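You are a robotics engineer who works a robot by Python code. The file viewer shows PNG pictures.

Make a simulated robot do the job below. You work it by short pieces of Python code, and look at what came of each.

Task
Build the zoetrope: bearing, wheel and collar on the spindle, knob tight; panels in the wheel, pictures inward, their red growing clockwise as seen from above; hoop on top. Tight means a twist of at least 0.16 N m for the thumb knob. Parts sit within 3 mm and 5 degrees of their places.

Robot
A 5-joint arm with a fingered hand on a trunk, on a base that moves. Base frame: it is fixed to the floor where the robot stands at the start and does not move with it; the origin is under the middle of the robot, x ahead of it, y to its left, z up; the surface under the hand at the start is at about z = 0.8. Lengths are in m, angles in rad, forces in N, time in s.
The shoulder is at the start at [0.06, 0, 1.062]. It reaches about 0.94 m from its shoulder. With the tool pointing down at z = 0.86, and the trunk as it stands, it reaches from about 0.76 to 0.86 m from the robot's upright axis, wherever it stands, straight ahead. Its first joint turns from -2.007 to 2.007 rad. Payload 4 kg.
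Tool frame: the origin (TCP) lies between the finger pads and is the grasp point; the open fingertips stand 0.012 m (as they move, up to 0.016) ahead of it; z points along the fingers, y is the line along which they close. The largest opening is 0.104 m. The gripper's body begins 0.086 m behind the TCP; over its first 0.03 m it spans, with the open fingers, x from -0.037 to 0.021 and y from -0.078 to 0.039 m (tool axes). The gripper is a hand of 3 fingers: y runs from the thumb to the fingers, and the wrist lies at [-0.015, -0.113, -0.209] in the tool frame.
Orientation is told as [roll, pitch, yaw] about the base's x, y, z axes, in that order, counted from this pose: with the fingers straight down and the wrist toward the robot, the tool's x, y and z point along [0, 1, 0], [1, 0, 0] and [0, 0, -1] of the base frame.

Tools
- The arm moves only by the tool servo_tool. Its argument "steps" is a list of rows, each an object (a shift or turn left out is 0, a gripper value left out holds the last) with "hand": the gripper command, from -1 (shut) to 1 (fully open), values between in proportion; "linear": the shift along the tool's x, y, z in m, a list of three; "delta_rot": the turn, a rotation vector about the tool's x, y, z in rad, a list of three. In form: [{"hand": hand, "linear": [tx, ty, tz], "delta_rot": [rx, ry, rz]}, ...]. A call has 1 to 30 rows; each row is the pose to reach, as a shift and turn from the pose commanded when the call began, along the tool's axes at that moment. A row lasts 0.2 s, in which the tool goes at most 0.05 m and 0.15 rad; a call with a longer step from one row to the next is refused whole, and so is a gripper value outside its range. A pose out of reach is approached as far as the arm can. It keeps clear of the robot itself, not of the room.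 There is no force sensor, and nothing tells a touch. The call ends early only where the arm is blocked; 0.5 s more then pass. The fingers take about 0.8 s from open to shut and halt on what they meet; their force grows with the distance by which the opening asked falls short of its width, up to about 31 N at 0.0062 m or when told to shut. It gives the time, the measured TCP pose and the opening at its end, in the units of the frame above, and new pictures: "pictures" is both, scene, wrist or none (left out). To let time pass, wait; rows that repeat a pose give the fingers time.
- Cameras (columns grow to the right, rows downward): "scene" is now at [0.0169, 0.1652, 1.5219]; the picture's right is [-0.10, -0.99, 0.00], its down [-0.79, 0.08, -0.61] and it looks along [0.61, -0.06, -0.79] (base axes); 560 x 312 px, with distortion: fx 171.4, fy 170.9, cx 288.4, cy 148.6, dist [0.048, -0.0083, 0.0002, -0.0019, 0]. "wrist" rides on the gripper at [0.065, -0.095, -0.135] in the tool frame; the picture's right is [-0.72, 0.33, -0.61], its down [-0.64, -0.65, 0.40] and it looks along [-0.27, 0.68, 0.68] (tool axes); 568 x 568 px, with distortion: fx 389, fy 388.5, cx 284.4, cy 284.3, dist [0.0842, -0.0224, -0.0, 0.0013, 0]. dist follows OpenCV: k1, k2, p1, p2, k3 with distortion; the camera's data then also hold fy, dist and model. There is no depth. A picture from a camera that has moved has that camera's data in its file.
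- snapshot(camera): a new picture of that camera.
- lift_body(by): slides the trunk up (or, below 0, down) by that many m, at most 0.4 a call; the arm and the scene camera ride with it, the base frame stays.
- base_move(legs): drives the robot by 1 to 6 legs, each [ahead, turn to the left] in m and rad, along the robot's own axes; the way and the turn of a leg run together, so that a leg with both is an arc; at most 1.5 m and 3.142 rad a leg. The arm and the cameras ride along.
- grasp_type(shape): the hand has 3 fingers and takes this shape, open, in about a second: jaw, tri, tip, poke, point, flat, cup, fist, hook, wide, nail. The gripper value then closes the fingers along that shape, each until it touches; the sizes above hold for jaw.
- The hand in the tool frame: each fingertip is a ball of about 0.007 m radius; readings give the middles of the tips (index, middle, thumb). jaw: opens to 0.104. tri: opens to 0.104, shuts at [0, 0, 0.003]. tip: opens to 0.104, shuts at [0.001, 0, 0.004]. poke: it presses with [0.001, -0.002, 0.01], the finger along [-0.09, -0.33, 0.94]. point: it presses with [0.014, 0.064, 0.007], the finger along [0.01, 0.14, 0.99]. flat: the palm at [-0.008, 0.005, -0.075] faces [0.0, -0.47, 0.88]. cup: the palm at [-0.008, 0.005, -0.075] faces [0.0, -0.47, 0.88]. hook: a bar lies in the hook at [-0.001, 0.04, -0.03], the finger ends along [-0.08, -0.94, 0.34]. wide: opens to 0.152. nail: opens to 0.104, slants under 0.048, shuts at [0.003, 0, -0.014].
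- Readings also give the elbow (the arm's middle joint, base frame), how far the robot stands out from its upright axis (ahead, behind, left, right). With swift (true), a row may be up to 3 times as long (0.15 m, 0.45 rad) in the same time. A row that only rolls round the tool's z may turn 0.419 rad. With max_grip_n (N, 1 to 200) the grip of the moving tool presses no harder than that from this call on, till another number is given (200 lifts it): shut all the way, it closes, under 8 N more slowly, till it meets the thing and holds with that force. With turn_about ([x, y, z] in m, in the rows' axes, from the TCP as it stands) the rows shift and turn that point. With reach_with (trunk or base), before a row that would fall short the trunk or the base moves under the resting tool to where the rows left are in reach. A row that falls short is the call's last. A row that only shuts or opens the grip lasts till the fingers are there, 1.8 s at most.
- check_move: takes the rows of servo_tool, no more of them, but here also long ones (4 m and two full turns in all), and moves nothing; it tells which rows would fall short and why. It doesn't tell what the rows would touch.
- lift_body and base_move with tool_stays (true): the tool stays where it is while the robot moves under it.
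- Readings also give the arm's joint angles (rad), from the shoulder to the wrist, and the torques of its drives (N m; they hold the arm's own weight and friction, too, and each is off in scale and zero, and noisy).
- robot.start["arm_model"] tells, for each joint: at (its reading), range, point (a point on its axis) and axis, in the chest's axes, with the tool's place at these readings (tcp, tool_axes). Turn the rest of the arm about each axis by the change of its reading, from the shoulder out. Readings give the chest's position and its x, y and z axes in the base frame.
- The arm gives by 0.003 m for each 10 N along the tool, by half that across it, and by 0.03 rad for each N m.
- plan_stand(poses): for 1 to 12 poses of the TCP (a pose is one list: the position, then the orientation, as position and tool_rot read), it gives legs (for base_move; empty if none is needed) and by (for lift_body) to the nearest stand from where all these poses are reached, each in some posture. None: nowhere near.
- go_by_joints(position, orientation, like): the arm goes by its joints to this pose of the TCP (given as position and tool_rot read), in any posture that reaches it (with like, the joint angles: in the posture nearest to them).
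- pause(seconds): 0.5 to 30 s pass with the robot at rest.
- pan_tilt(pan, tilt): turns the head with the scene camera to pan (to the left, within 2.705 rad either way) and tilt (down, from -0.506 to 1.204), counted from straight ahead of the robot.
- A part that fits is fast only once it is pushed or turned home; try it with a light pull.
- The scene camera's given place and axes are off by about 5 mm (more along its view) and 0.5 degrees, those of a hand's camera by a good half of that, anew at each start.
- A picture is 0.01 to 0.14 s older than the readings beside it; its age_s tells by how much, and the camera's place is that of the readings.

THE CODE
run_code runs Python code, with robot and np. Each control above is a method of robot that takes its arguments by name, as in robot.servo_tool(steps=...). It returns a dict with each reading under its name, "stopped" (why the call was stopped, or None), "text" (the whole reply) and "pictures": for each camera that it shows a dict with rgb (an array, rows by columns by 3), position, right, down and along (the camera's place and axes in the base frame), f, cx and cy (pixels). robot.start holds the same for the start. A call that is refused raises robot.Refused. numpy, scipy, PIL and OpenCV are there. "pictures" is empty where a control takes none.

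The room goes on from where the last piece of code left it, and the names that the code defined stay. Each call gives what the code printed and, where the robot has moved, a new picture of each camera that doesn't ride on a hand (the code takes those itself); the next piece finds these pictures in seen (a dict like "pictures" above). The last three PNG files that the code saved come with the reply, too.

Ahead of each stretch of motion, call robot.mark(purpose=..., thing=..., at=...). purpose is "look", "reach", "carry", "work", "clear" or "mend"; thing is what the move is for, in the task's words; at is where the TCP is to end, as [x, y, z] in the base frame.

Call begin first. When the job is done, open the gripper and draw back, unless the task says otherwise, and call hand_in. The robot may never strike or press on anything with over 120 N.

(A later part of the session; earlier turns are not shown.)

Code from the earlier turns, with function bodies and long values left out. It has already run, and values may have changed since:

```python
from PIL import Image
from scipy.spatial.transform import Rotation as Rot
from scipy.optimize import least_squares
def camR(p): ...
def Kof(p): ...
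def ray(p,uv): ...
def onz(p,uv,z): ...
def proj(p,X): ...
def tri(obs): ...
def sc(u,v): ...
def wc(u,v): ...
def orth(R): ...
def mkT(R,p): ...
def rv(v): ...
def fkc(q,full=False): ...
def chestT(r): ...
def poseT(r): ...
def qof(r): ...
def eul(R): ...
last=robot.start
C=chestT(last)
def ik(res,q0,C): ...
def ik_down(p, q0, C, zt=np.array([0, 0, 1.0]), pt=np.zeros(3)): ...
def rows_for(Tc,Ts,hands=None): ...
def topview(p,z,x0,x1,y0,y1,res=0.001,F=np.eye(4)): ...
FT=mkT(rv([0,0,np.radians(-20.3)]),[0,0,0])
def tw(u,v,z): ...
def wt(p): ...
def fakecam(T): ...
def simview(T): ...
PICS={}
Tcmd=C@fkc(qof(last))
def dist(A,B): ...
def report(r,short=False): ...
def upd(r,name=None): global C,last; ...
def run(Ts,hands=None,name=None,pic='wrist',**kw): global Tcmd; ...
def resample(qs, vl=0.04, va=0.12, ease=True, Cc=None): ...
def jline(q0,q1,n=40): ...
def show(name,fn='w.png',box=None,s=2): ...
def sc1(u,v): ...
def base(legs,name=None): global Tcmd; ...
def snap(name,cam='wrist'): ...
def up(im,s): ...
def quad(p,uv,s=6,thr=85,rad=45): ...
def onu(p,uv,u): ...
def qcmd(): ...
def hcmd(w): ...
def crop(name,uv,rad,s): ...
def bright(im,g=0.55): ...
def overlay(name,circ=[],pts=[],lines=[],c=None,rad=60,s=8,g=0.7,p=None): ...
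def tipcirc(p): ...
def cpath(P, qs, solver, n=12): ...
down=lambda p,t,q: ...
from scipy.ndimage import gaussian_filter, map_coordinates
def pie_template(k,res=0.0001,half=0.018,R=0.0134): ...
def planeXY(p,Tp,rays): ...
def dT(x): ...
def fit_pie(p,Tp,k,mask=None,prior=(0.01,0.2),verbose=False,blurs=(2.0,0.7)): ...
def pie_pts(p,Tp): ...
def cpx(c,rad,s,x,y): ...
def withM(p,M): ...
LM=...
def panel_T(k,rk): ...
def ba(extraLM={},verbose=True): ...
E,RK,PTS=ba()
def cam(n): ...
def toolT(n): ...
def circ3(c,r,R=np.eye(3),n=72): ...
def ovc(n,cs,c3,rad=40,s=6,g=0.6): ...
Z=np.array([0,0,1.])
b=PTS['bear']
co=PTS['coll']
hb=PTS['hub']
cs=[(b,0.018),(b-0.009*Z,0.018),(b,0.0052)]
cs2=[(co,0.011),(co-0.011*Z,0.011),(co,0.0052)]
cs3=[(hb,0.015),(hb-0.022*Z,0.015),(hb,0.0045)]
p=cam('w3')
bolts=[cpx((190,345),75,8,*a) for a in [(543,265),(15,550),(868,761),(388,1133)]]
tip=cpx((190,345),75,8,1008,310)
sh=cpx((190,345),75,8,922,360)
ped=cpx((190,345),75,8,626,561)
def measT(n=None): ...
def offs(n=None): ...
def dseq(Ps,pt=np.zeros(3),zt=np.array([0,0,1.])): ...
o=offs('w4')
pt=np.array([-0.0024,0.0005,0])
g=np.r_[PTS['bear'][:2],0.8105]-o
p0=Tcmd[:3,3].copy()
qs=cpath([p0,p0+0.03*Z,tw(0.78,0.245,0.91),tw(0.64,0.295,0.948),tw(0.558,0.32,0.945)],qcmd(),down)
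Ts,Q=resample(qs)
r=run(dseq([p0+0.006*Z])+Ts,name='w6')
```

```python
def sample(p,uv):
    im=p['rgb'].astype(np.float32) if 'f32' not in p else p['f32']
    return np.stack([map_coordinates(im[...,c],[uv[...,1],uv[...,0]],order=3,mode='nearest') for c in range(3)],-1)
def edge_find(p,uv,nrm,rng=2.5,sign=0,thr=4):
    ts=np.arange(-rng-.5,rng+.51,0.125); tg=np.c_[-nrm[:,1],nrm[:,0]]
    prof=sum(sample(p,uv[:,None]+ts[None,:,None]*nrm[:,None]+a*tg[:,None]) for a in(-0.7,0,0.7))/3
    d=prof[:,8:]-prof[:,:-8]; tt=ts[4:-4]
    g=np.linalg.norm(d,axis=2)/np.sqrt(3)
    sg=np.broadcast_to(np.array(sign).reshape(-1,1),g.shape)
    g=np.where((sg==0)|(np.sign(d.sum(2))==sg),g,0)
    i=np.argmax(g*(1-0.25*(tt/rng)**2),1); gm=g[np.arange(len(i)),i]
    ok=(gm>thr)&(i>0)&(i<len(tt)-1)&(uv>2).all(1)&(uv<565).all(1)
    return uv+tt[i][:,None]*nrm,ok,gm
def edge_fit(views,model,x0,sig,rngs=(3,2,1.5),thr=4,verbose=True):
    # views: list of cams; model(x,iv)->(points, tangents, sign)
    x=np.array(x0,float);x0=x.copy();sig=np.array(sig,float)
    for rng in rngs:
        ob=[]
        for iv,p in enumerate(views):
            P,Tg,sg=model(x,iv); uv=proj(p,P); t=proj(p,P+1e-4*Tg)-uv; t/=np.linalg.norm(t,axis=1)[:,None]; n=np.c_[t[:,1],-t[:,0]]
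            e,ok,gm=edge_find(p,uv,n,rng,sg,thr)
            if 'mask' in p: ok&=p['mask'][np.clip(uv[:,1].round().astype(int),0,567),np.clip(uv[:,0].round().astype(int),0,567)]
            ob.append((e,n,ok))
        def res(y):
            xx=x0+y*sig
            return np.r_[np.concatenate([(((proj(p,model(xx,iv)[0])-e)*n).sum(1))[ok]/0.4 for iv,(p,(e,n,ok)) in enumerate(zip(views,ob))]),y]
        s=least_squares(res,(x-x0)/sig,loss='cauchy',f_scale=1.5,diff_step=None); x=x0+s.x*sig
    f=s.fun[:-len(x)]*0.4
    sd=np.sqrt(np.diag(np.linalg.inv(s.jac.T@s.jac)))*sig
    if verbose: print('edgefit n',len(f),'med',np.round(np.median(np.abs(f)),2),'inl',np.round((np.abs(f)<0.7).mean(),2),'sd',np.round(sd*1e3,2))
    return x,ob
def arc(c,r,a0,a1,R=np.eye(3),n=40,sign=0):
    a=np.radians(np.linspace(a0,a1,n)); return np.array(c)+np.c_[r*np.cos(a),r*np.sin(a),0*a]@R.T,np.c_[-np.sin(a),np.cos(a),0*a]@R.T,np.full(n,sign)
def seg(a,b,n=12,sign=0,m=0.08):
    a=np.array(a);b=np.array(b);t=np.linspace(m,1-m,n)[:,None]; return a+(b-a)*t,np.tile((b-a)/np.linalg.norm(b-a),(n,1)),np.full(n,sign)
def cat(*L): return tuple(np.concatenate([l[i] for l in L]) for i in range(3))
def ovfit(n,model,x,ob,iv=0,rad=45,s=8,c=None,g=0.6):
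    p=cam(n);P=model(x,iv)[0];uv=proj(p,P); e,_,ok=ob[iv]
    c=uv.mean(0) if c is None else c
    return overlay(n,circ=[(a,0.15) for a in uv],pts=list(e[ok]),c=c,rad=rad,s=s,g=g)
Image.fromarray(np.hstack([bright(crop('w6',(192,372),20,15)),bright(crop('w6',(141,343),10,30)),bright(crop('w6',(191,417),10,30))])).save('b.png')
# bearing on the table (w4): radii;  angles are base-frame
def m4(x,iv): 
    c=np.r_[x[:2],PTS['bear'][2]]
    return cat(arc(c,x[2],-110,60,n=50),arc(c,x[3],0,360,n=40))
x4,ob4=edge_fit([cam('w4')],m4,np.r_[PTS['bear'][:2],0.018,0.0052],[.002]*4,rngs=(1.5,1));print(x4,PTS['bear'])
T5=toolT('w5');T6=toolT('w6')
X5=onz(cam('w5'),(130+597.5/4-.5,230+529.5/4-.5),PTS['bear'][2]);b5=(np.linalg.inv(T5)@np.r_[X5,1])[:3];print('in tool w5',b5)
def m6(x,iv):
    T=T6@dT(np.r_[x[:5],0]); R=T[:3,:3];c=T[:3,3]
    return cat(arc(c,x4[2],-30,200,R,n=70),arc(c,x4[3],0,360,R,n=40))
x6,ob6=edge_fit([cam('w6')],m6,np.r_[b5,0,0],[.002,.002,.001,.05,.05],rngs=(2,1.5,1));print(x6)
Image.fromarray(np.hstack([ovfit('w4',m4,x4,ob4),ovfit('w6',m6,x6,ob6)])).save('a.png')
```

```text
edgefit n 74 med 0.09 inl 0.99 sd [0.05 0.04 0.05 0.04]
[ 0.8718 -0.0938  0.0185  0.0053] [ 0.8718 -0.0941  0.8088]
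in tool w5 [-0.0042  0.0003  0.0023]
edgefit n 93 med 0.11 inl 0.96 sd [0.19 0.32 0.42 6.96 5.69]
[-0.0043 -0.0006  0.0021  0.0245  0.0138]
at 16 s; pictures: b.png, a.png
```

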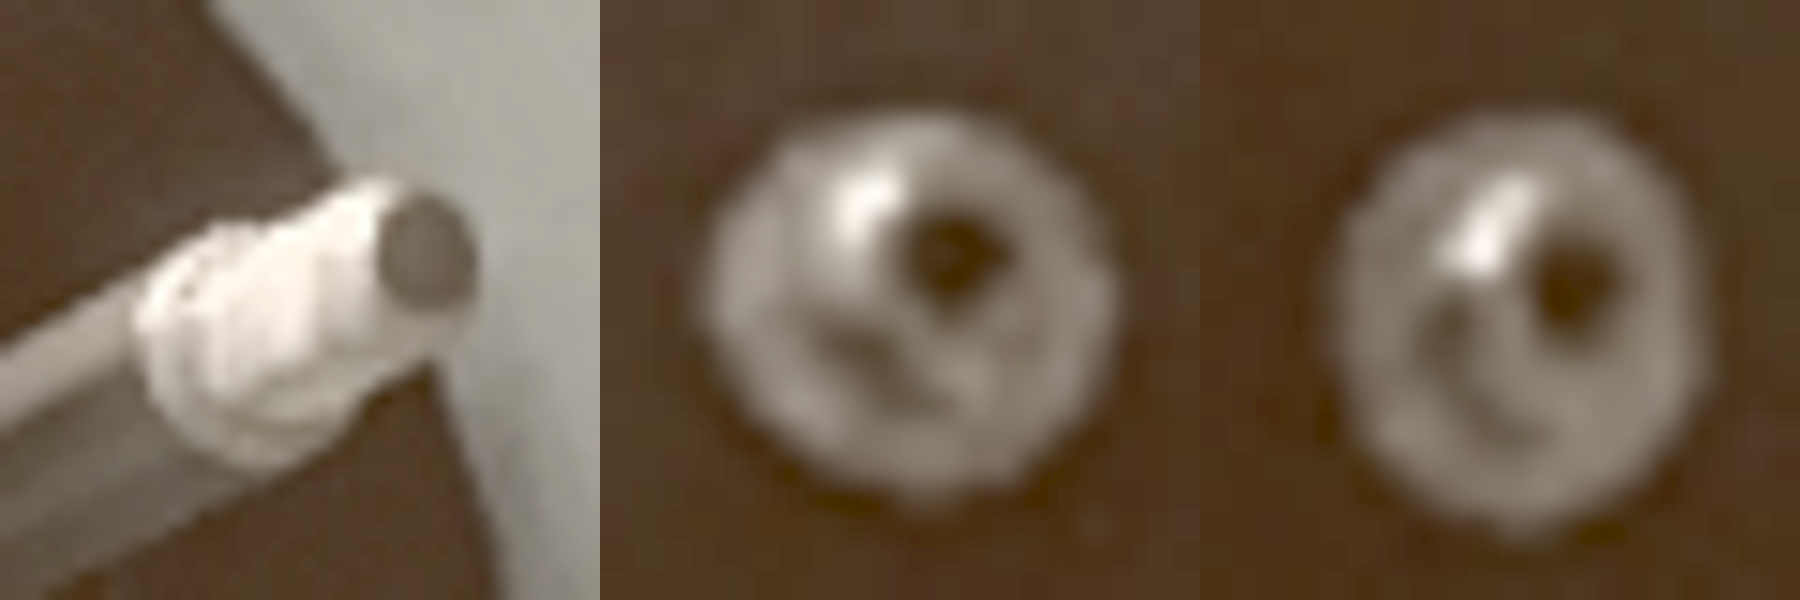

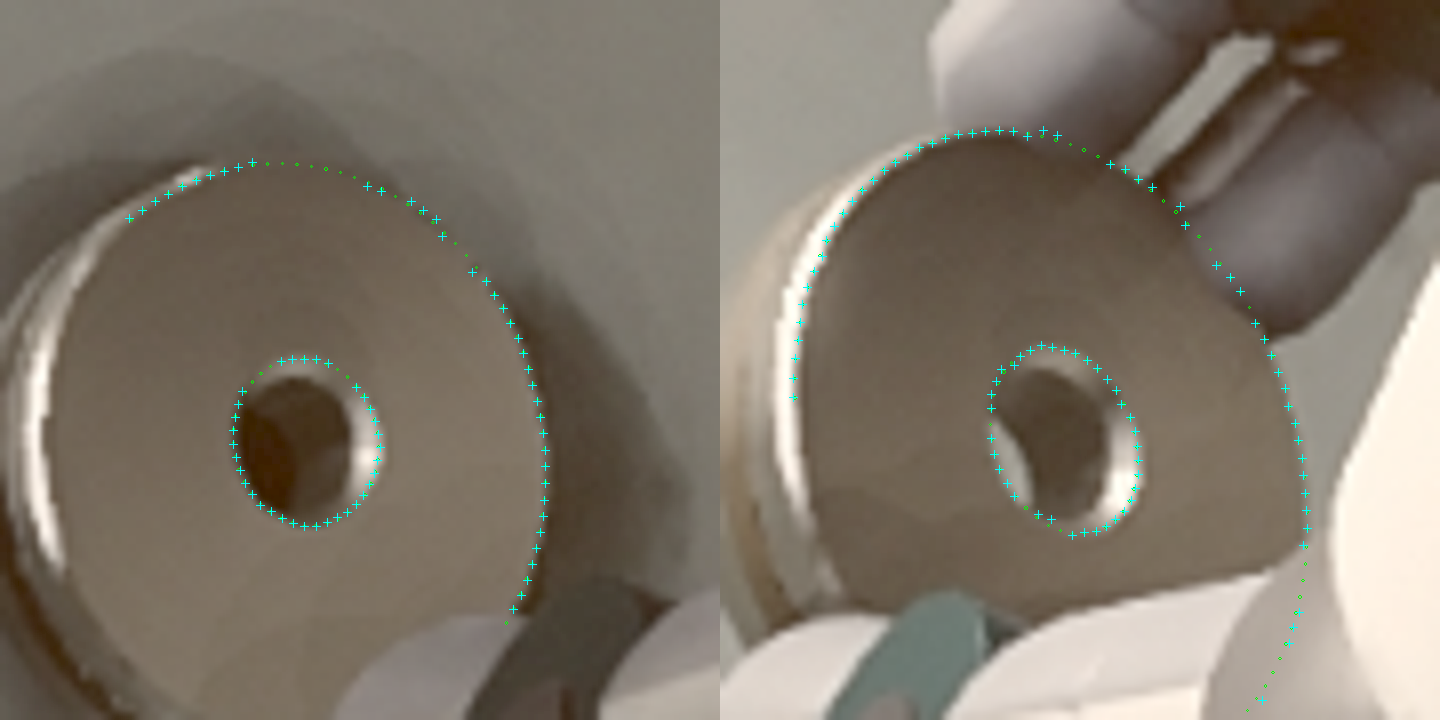

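```python
cam('w6');cam('w5')
LM['tip']=[('w3',cpx((190,345),75,8,1008,310)),('w6',cpx((192,372),20,15,428,252))]
LM['b1']=[('w3',cpx((190,345),75,8,553,254)),('w6',cpx((141,343),10,30,355,258))]
LM['b2']=[('w3',cpx((190,345),75,8,878,753)),('w6',cpx((191,417),10,30,372,288))]
LM['b3']=[('w3',cpx((190,345),75,8,398,1126)),('w6',np.array([80+124.5/4-.5,200+1156.5/4-.5]))]
LM['bear'][3]=('w4',proj(cam('w4'),np.r_[x4[:2],PTS['bear'][2]]))
E,RK,PTS=ba()
print('bolt centre',wt((PTS['b1']+PTS['b3'])/2))
p=cam('w6')
tp=PTS['tip']
cs=[(tp,0.002),(tp-0.012*Z,0.004),(tp-0.066*Z,0.004),(tp-0.066*Z,0.02),(tp-0.097*Z,0.02),(tp-0.097*Z,0.06)]
Image.fromarray(np.hstack([ovc('w6',cs,tp-0.05*Z,60,7),ovc('w3',cs,tp-0.05*Z,60,7)])).save('a.png')
```

```text
E [-0.89  2.15 -0.88 -2.49 -0.52 -3.3 ] sd [0.7  0.64 1.75 1.5  1.33 1.14] cost 10.39924586238681
rack [0.4743 0.5944 0.3336 0.2163 0.0561 0.0136 0.8411 0.0149] [0.0016 0.0017 0.0007 0.0006 0.0001 0.0014 0.0019 0.0001]
bear [0.8503 0.2142 0.8088] [0.0015 0.0013 0.002 ]
coll [0.8332 0.3161 0.811 ] [0.0017 0.001  0.0024]
hub [ 0.7648 -0.0595  0.8292] [0.0016 0.002  0.0021]
tip [0.5484 0.3335 0.9065] [0.002  0.0011 0.0028]
b1 [0.5791 0.3665 0.8109] [0.0027 0.001  0.0044]
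b2 [0.5804 0.302  0.81  ] [0.0023 0.0015 0.0041]
b3 [0.5154 0.3012 0.8113] [0.0014 0.0011 0.0033]
RB0/w1(0.0,0.1) RB1/w1(0.1,0.0) RB2/w1(0.2,0.1) RB3/w1(0.2,0.1) RF0/w1(-0.1,-0.1) RF1/w1(-0.1,-0.1) RF2/w1(-0.0,-0.0) RF3/w1(0.0,-0.0) LB0/w2(0.0,0.1) LB1/w2(0.0,-0.1) LB2/w2(0.0,-0.1) LB3/w2(0.2,0.1) LF0/w2(-0.2,0.0) LF1/w2(-0.2,-0.0) LF2/w2(0.0,0.0) LF3/w2(0.1,0.4) LB0/w3(-0.0,0.1) LB1/w3(-0.2,-0.2) RB0/w3(-0.0,-0.1) bear/w0(0.1,-0.0) bear/w1(-0.1,0.0) bear/w2(-0.1,-0.1) bear/w4(0.1,0.0) coll/w0(-0.0,-0.2) coll/w4(0.0,0.1) hub/w1(-0.0,0.0) hub/w3(0.0,-0.0) tip/w3(0.1,0.0) tip/w6(-0.1,-0.0) b1/w3(-0.1,-0.1) b1/w6(0.1,0.1) b2/w3(0.1,0.1) b2/w6(-0.1,-0.1) b3/w3(0.1,0.1) b3/w6(-0.1,-0.1) tip/w3(-0.6,-0.9) tip/w3(0.7,-0.2) tip/w1(-0.7,1.0) tip/w1(0.3,0.4)
bolt centre [0.5472 0.3339 0.8111]
at 16 s; pictures: a.png
```

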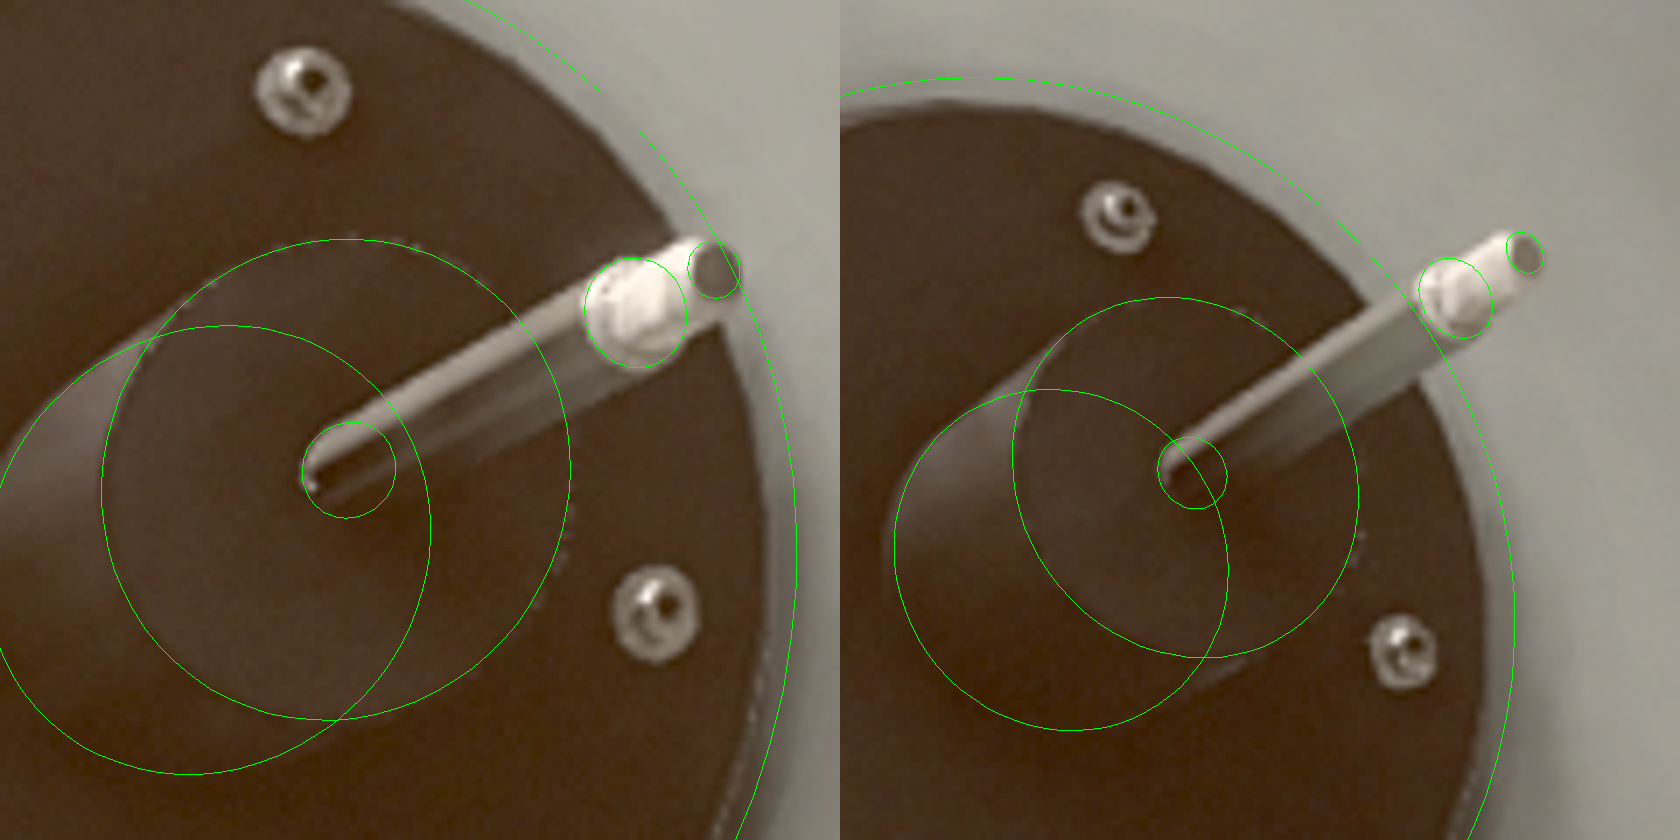

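```python
SP=tw(0.5480,0.3336,0)
o=offs('w6');print(o)
pt=np.array([-0.0042,-0.0008,0.012])
cur=Tcmd[:3,3]+Tcmd[:3,:3]@pt
g=SP-o
Ts=dseq([0.25*cur+0.75*(g+0.922*Z),g+0.914*Z,g+0.908*Z,g+0.902*Z],pt)
r=run(Ts,name='w7')
T=measT('w7');print(wt(T[:3,3]+T[:3,:3]@pt),r['fingertips'])
p=cam('w7')
cs=[(SP+0.907*Z,0.002),(SP+0.841*Z,0.004),(SP+0.841*Z,0.0205),(T[:3,3]+T[:3,:3]@x6[:3],0.0053)]
Image.fromarray(ovc('w7',cs,SP+0.885*Z,90,6)).save('a.png')
```

```text
[0.002  0.0003 0.0006]
t=16.9 stop None tab [0.5467 0.3387 0.9149] grip 0.0293 q [0.768 0.291 2.173 0.031 0.   ]
   err mm(table) [1.5 1.9 1.5] rot mrad(tool) [-2.  -2.   3.9] chest [0.0923, 0.0395, 1.0616] tq [ -0.61 -11.97  -6.05  -0.73   0.12]
[0.5486 0.3327 0.9023] [[0.0062, 0.02, 0.0039], [-0.0118, 0.022, 0.0033], [-0.0003, -0.0253, 0.0029]]
at 17 s; pictures: scene, a.png
```

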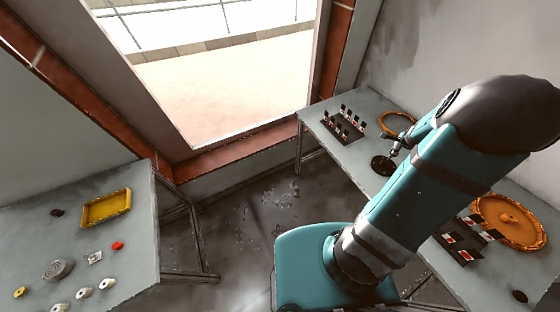

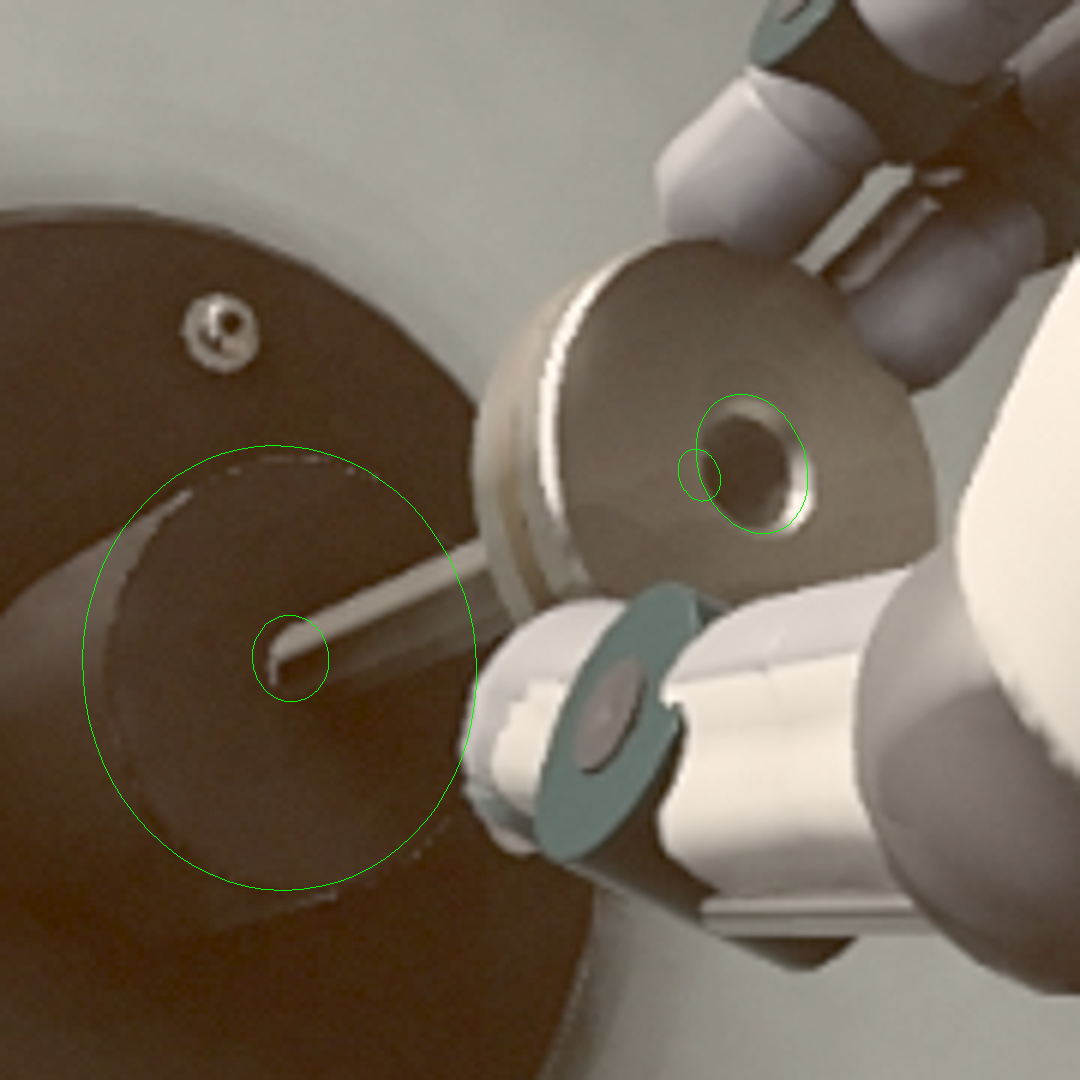

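```python
snap('w7b');print(PICS['w7']['age_s'],PICS['w7b']['age_s'],PICS['w7b']['position']-PICS['w7']['position'],[PICS[n]['age_s'] for n in ('w1','w3','w4','w5','w6')])
T=measT('w7b');print(wt(T[:3,3]+T[:3,:3]@pt))
cs=[(SP+0.907*Z,0.002),(SP+0.841*Z,0.004),(SP+0.841*Z,0.0205),(T[:3,3]+T[:3,:3]@x6[:3],0.0053),(PTS['b1'],0.001)]
Image.fromarray(ovc('w7b',cs,SP+0.885*Z,90,6)).save('a.png')
```

```text
0.035 0.035 [0. 0. 0.] [0.033, 0.024, 0.039, 0.037, 0.036]
[0.5486 0.3327 0.9023]
at 17 s; pictures: a.png
```

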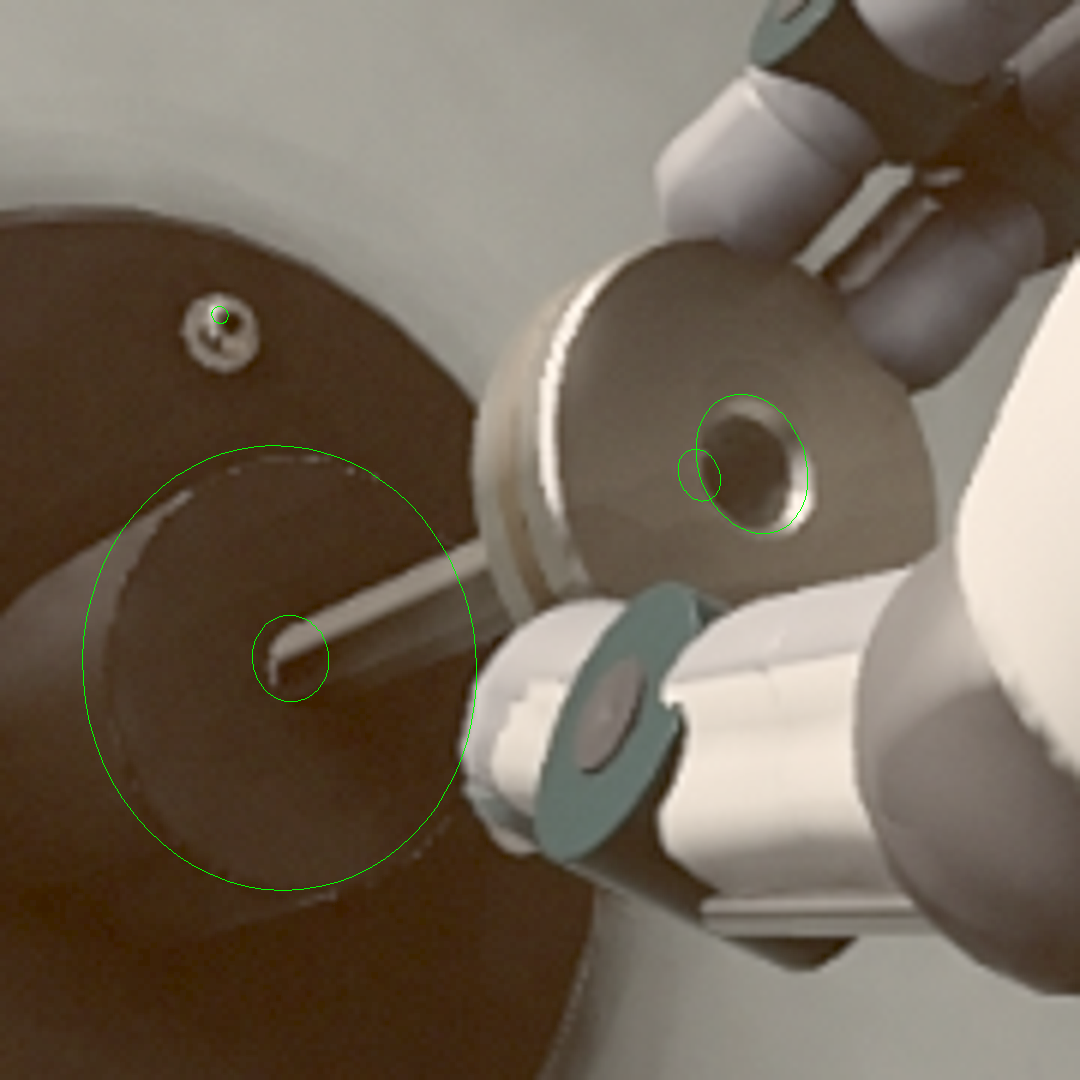

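```python
Ts=dseq([g+z*Z for z in (0.895,0.886,0.872,0.857,0.847,0.8425,0.841)],pt)
r=run(Ts,name='w8')
T=measT('w8');print(wt(T[:3,3]+T[:3,:3]@pt),r['fingertips'])
cs=[(SP+0.907*Z,0.002),(SP+0.841*Z,0.0205),(T[:3,3]+T[:3,:3]@x6[:3],0.0053),(PTS['b1'],0.001)]
Image.fromarray(ovc('w8',cs,SP+0.86*Z,100,5)).save('a.png')
```

```text
t=18.7 stop None tab [0.5473 0.3386 0.8572] grip 0.0287 q [ 0.766  0.435  2.19  -0.133  0.002]
   err mm(table) [2.1 1.8 4.8] rot mrad(tool) [-4.  1.  2.] chest [0.0919, 0.0396, 1.0617] tq [  0.12 -10.82  -4.29  -0.16  -0.05]
[0.5475 0.3336 0.844 ] [[0.0059, 0.0188, 0.0043], [-0.0111, 0.0203, 0.003], [0.0002, -0.0249, 0.0026]]
at 19 s; pictures: scene, a.png
```

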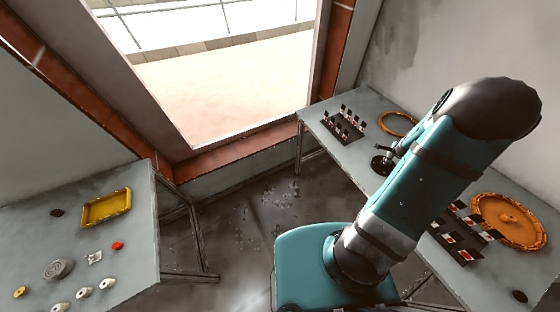

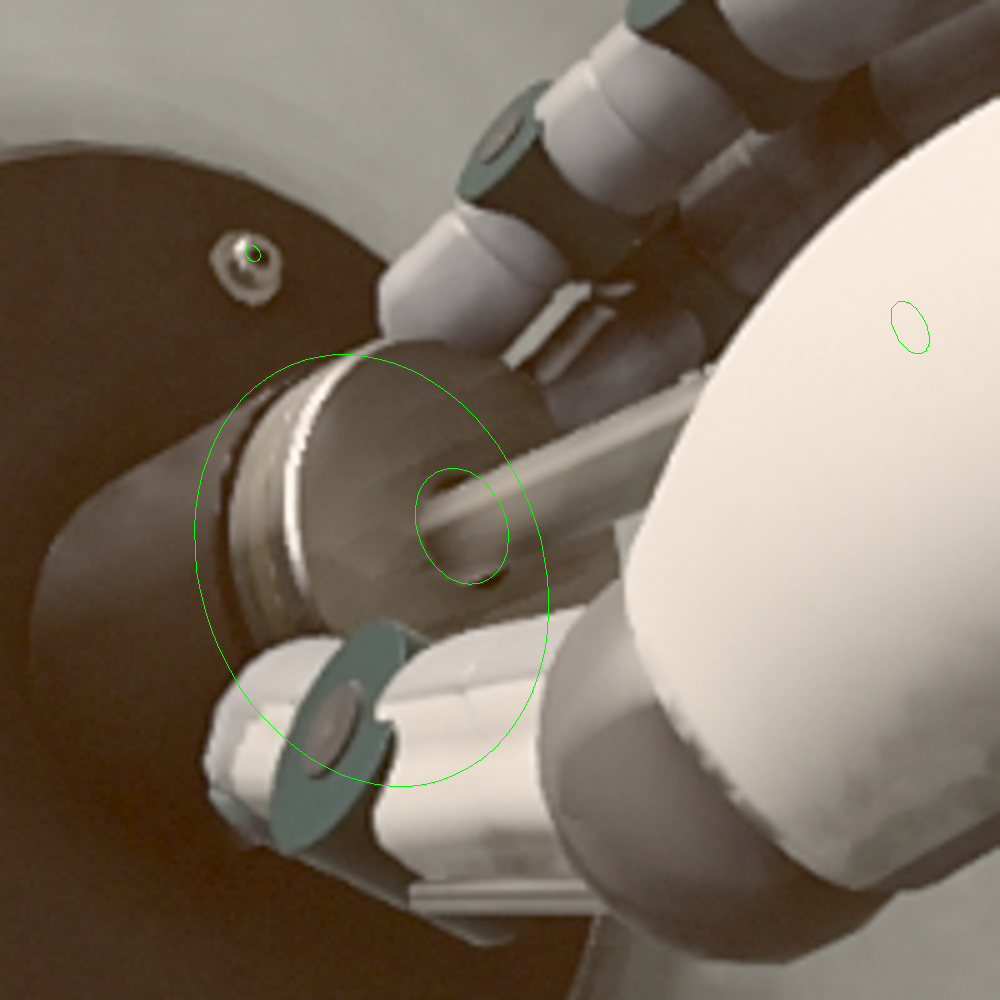

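```python
p0=Tcmd[:3,3].copy()
robot.mark(purpose='clear',thing='bearing',at=list(map(float,p0+0.08*Z)))
Ts=dseq([p0+0.002*Z,p0+0.003*Z,p0+0.012*Z,p0+0.04*Z,p0+0.075*Z])
r=run(Ts,[hcmd(0.05)]*5)
robot.mark(purpose='reach',thing='wheel',at=list(map(float,tw(0.765,-0.0595,0.822))))
hp=PTS['hub']
qs=cpath([Tcmd[:3,3],tw(0.61,0.25,0.955),tw(0.72,0.04,0.945),tw(0.758,-0.05,0.895),np.r_[hp[:2],0.868]+tw(-0.002,0,0)],qcmd(),down)
Ts,Q=resample(qs)
r=run(Ts,name='w9')
show('w9')
```

```text
t=20.2 stop None tab [0.5466 0.3382 0.9284] grip 0.05 q [0.768 0.258 2.168 0.068 0.   ]
   err mm(table) [1.4 1.4 1. ] rot mrad(tool) [-0.   1.   2.6] chest [0.0926, 0.0396, 1.0616] tq [ -0.5  -11.65  -6.25  -0.52   0.06]
t=24.0 stop None tab [ 0.7648 -0.0583  0.8695] grip 0.05 q [1.466 0.824 1.401 0.267 0.003]
   err mm(table) [2.  1.3 1.5] rot mrad(tool) [-2.   2.   3.2] chest [0.0924, 0.0395, 1.0616] tq [ -0.82 -20.23  -7.15  -0.53   0.07]
at 24 s; pictures: scene, w.png
```

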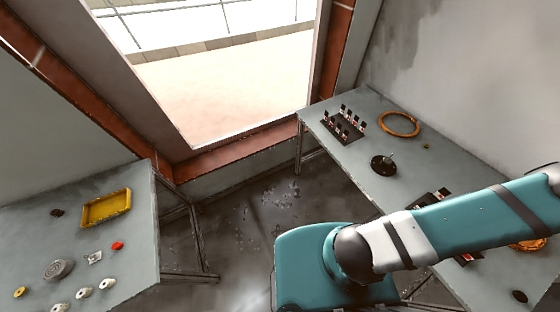

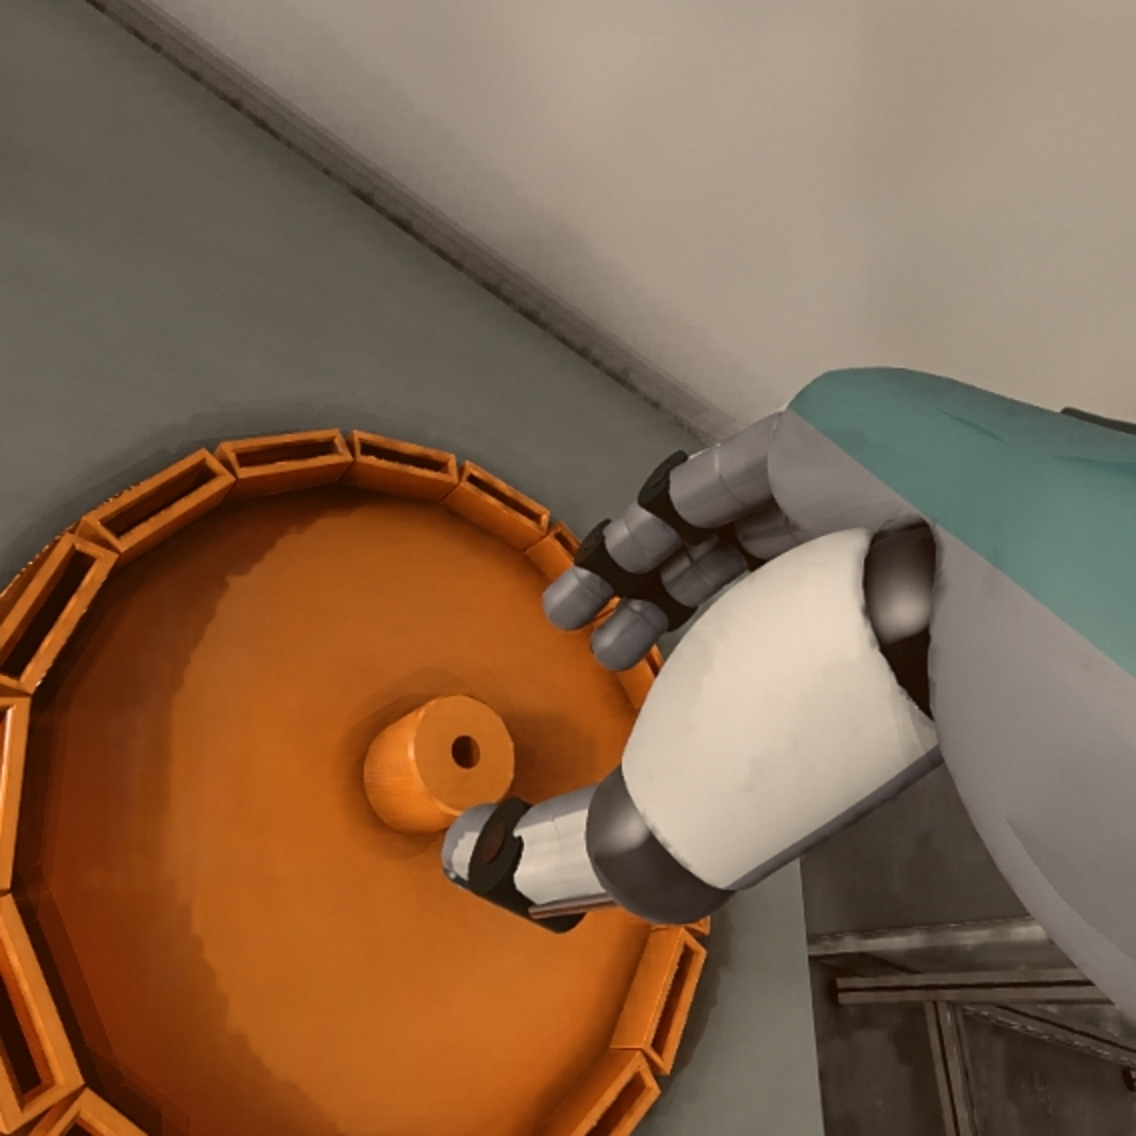

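```python
p=cam('w9')
LM['hub'].append(('w9',np.array(wc(465,751))))
LM['b1'].append(('w8',cpx(proj(cam('w8'),SP+0.86*Z),100,5,257,256)))
E,RK,PTS=ba(verbose=False)
hp=PTS['hub'];print(wt(onz(cam('w9'),wc(465,751),hp[2])))
hw=wt(hp)
Image.fromarray(topview(cam('w9'),0.823,hw[0]-0.11,hw[0]+0.11,hw[1]-0.11,hw[1]+0.11,0.0002,FT)).save('a.png')
show('w9','b.png',(0,200,200,360),7)
show('w9','c.png',(0,430,120,568),8)
```

```text
E [-0.9   2.16 -0.81 -2.55 -0.37 -3.28] sd [0.68 0.63 1.57 1.45 1.23 1.13] cost 10.764812723055176
rack [0.4744 0.5945 0.3335 0.2163 0.0561 0.0135 0.8411 0.0149] [0.0014 0.0015 0.0006 0.0005 0.0001 0.0014 0.0017 0.0001]
bear [0.8503 0.2141 0.8087] [0.0013 0.0012 0.0019]
coll [0.8333 0.316  0.811 ] [0.0016 0.0009 0.0023]
hub [ 0.765  -0.0598  0.8292] [0.001  0.0015 0.0018]
tip [0.548  0.3334 0.907 ] [0.0018 0.001  0.0025]
b1 [0.5784 0.3662 0.8122] [0.0018 0.0008 0.0025]
b2 [0.58   0.302  0.8107] [0.002  0.0014 0.0037]
b3 [0.5152 0.3012 0.8119] [0.0013 0.001  0.0029]
[ 0.765  -0.0598  0.8292]
at 24 s; pictures: a.png, b.png, c.png
```

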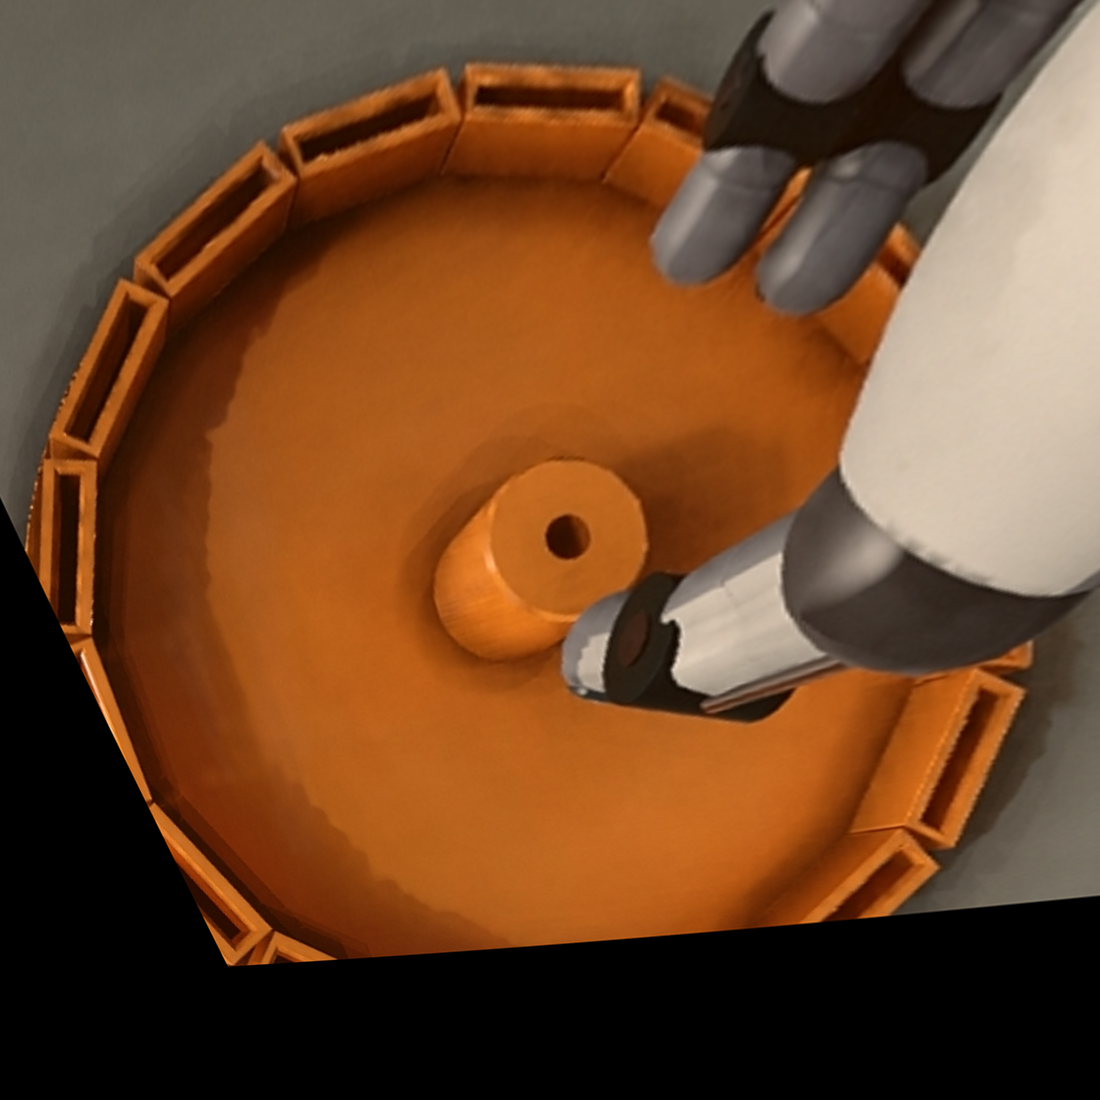

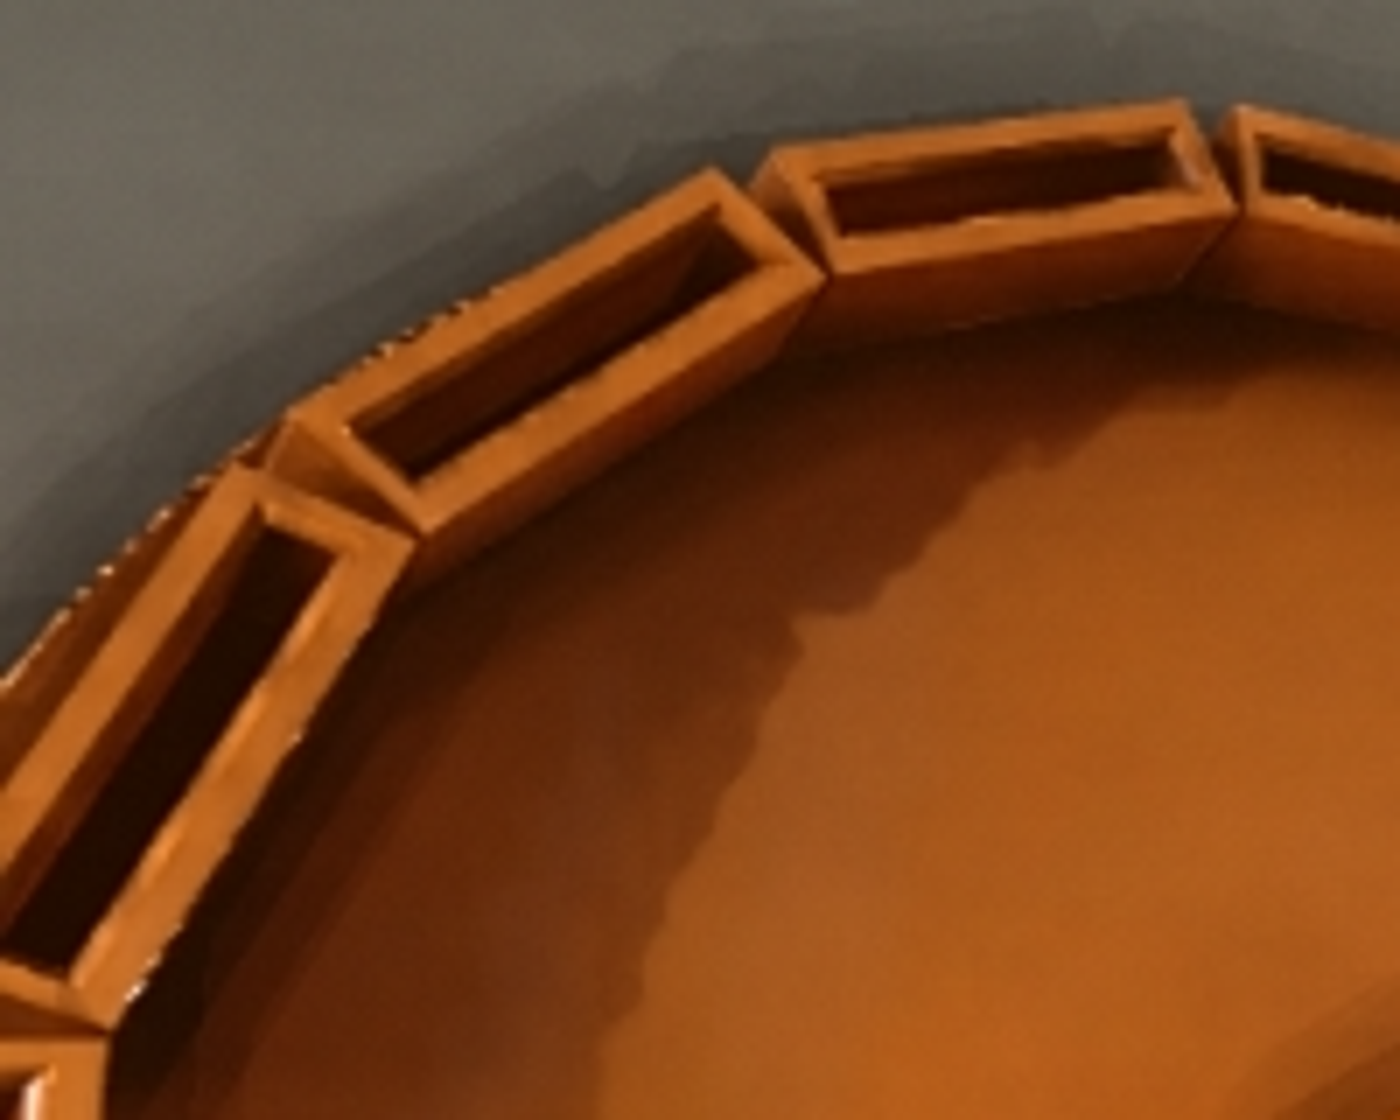

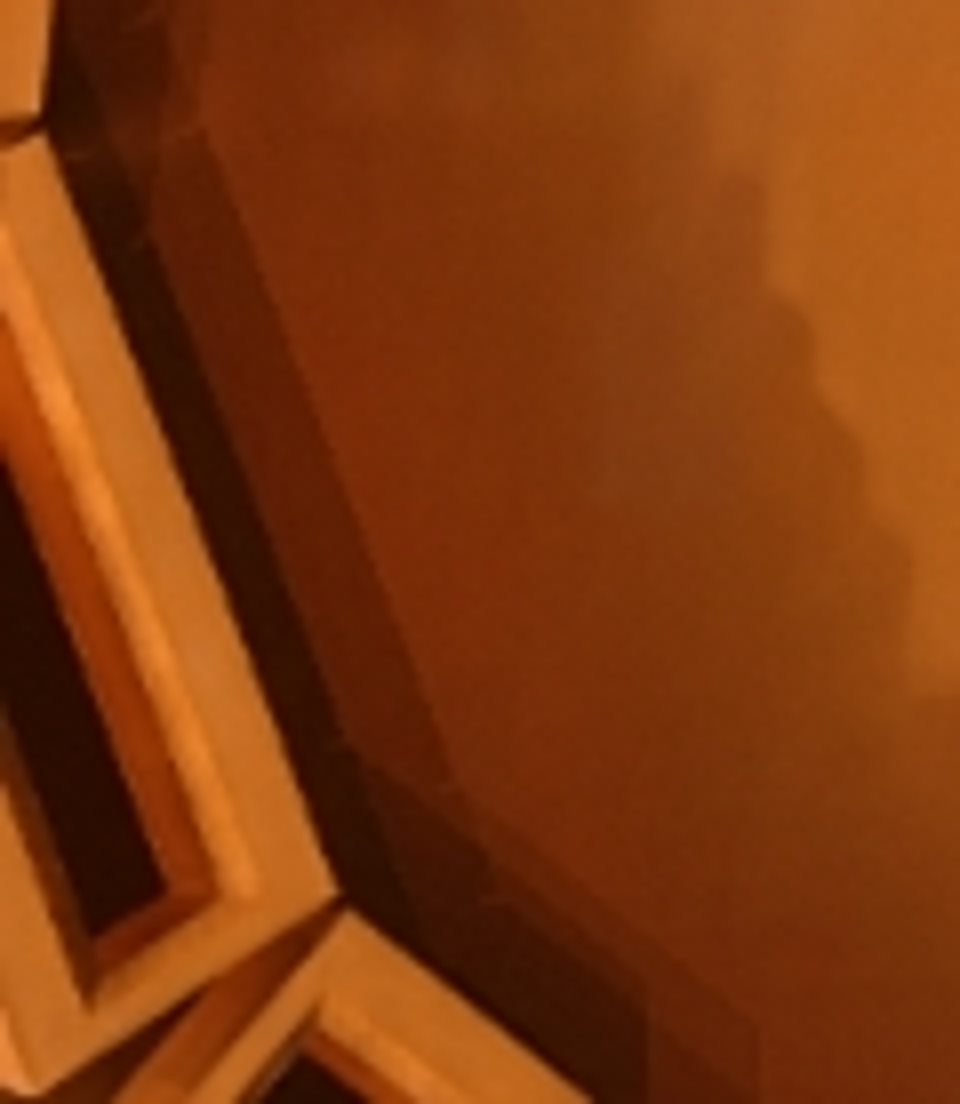

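```python
o=offs('w9');print(o)
pt=np.array([-0.003,0.0,0])
g=np.r_[hp[:2],0.8215]-o
Ts=dseq([g+Z*h for h in (0.03,0.013,0.003,0)],pt)
r=run(Ts+[Ts[-1]],[hcmd(0.046)]*4+[-1],name='w10',max_grip_n=26)
print(r['fingertips'])
robot.mark(purpose='carry',thing='wheel',at=list(map(float,tw(0.548,0.333,0.877))))
p0=Tcmd[:3,3].copy()
r=run(dseq([p0+Z*h for h in (0.004,0.014,0.035,0.06)]),name='w11')
print(r['fingertips'])
Image.fromarray(np.hstack([PICS['w10']['rgb'],PICS['w11']['rgb']])).resize((1704,852),Image.BICUBIC).save('a.png')
```

```text
[0.0013 0.0009 0.001 ]
t=26.5 stop None tab [ 0.7681 -0.0562  0.822 ] grip 0.0255 q [1.464 0.915 1.388 0.192 0.005]
   err mm(table) [3.1 2.  1.5] rot mrad(tool) [-1.   5.   2.4] chest [0.0925, 0.0395, 1.0616] tq [ -0.51 -20.77  -7.06  -0.8    0.13]
[[0.006, 0.0173, 0.0046], [-0.0111, 0.0175, 0.0034], [0.0003, -0.0216, 0.0018]]
t=27.8 stop None tab [ 0.7664 -0.0562  0.8816] grip 0.0206 q [1.464 0.808 1.389 0.295 0.005]
   err mm(table) [1.4 2.  1.1] rot mrad(tool) [-3.   5.   7.3] chest [0.0926, 0.0393, 1.0616] tq [ -0.57 -20.82  -8.17  -0.95   0.14]
[[0.0069, 0.0162, 0.0033], [-0.0124, 0.0175, 0.0029], [0.0, -0.0211, 0.0033]]
at 28 s; pictures: scene, a.png
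```

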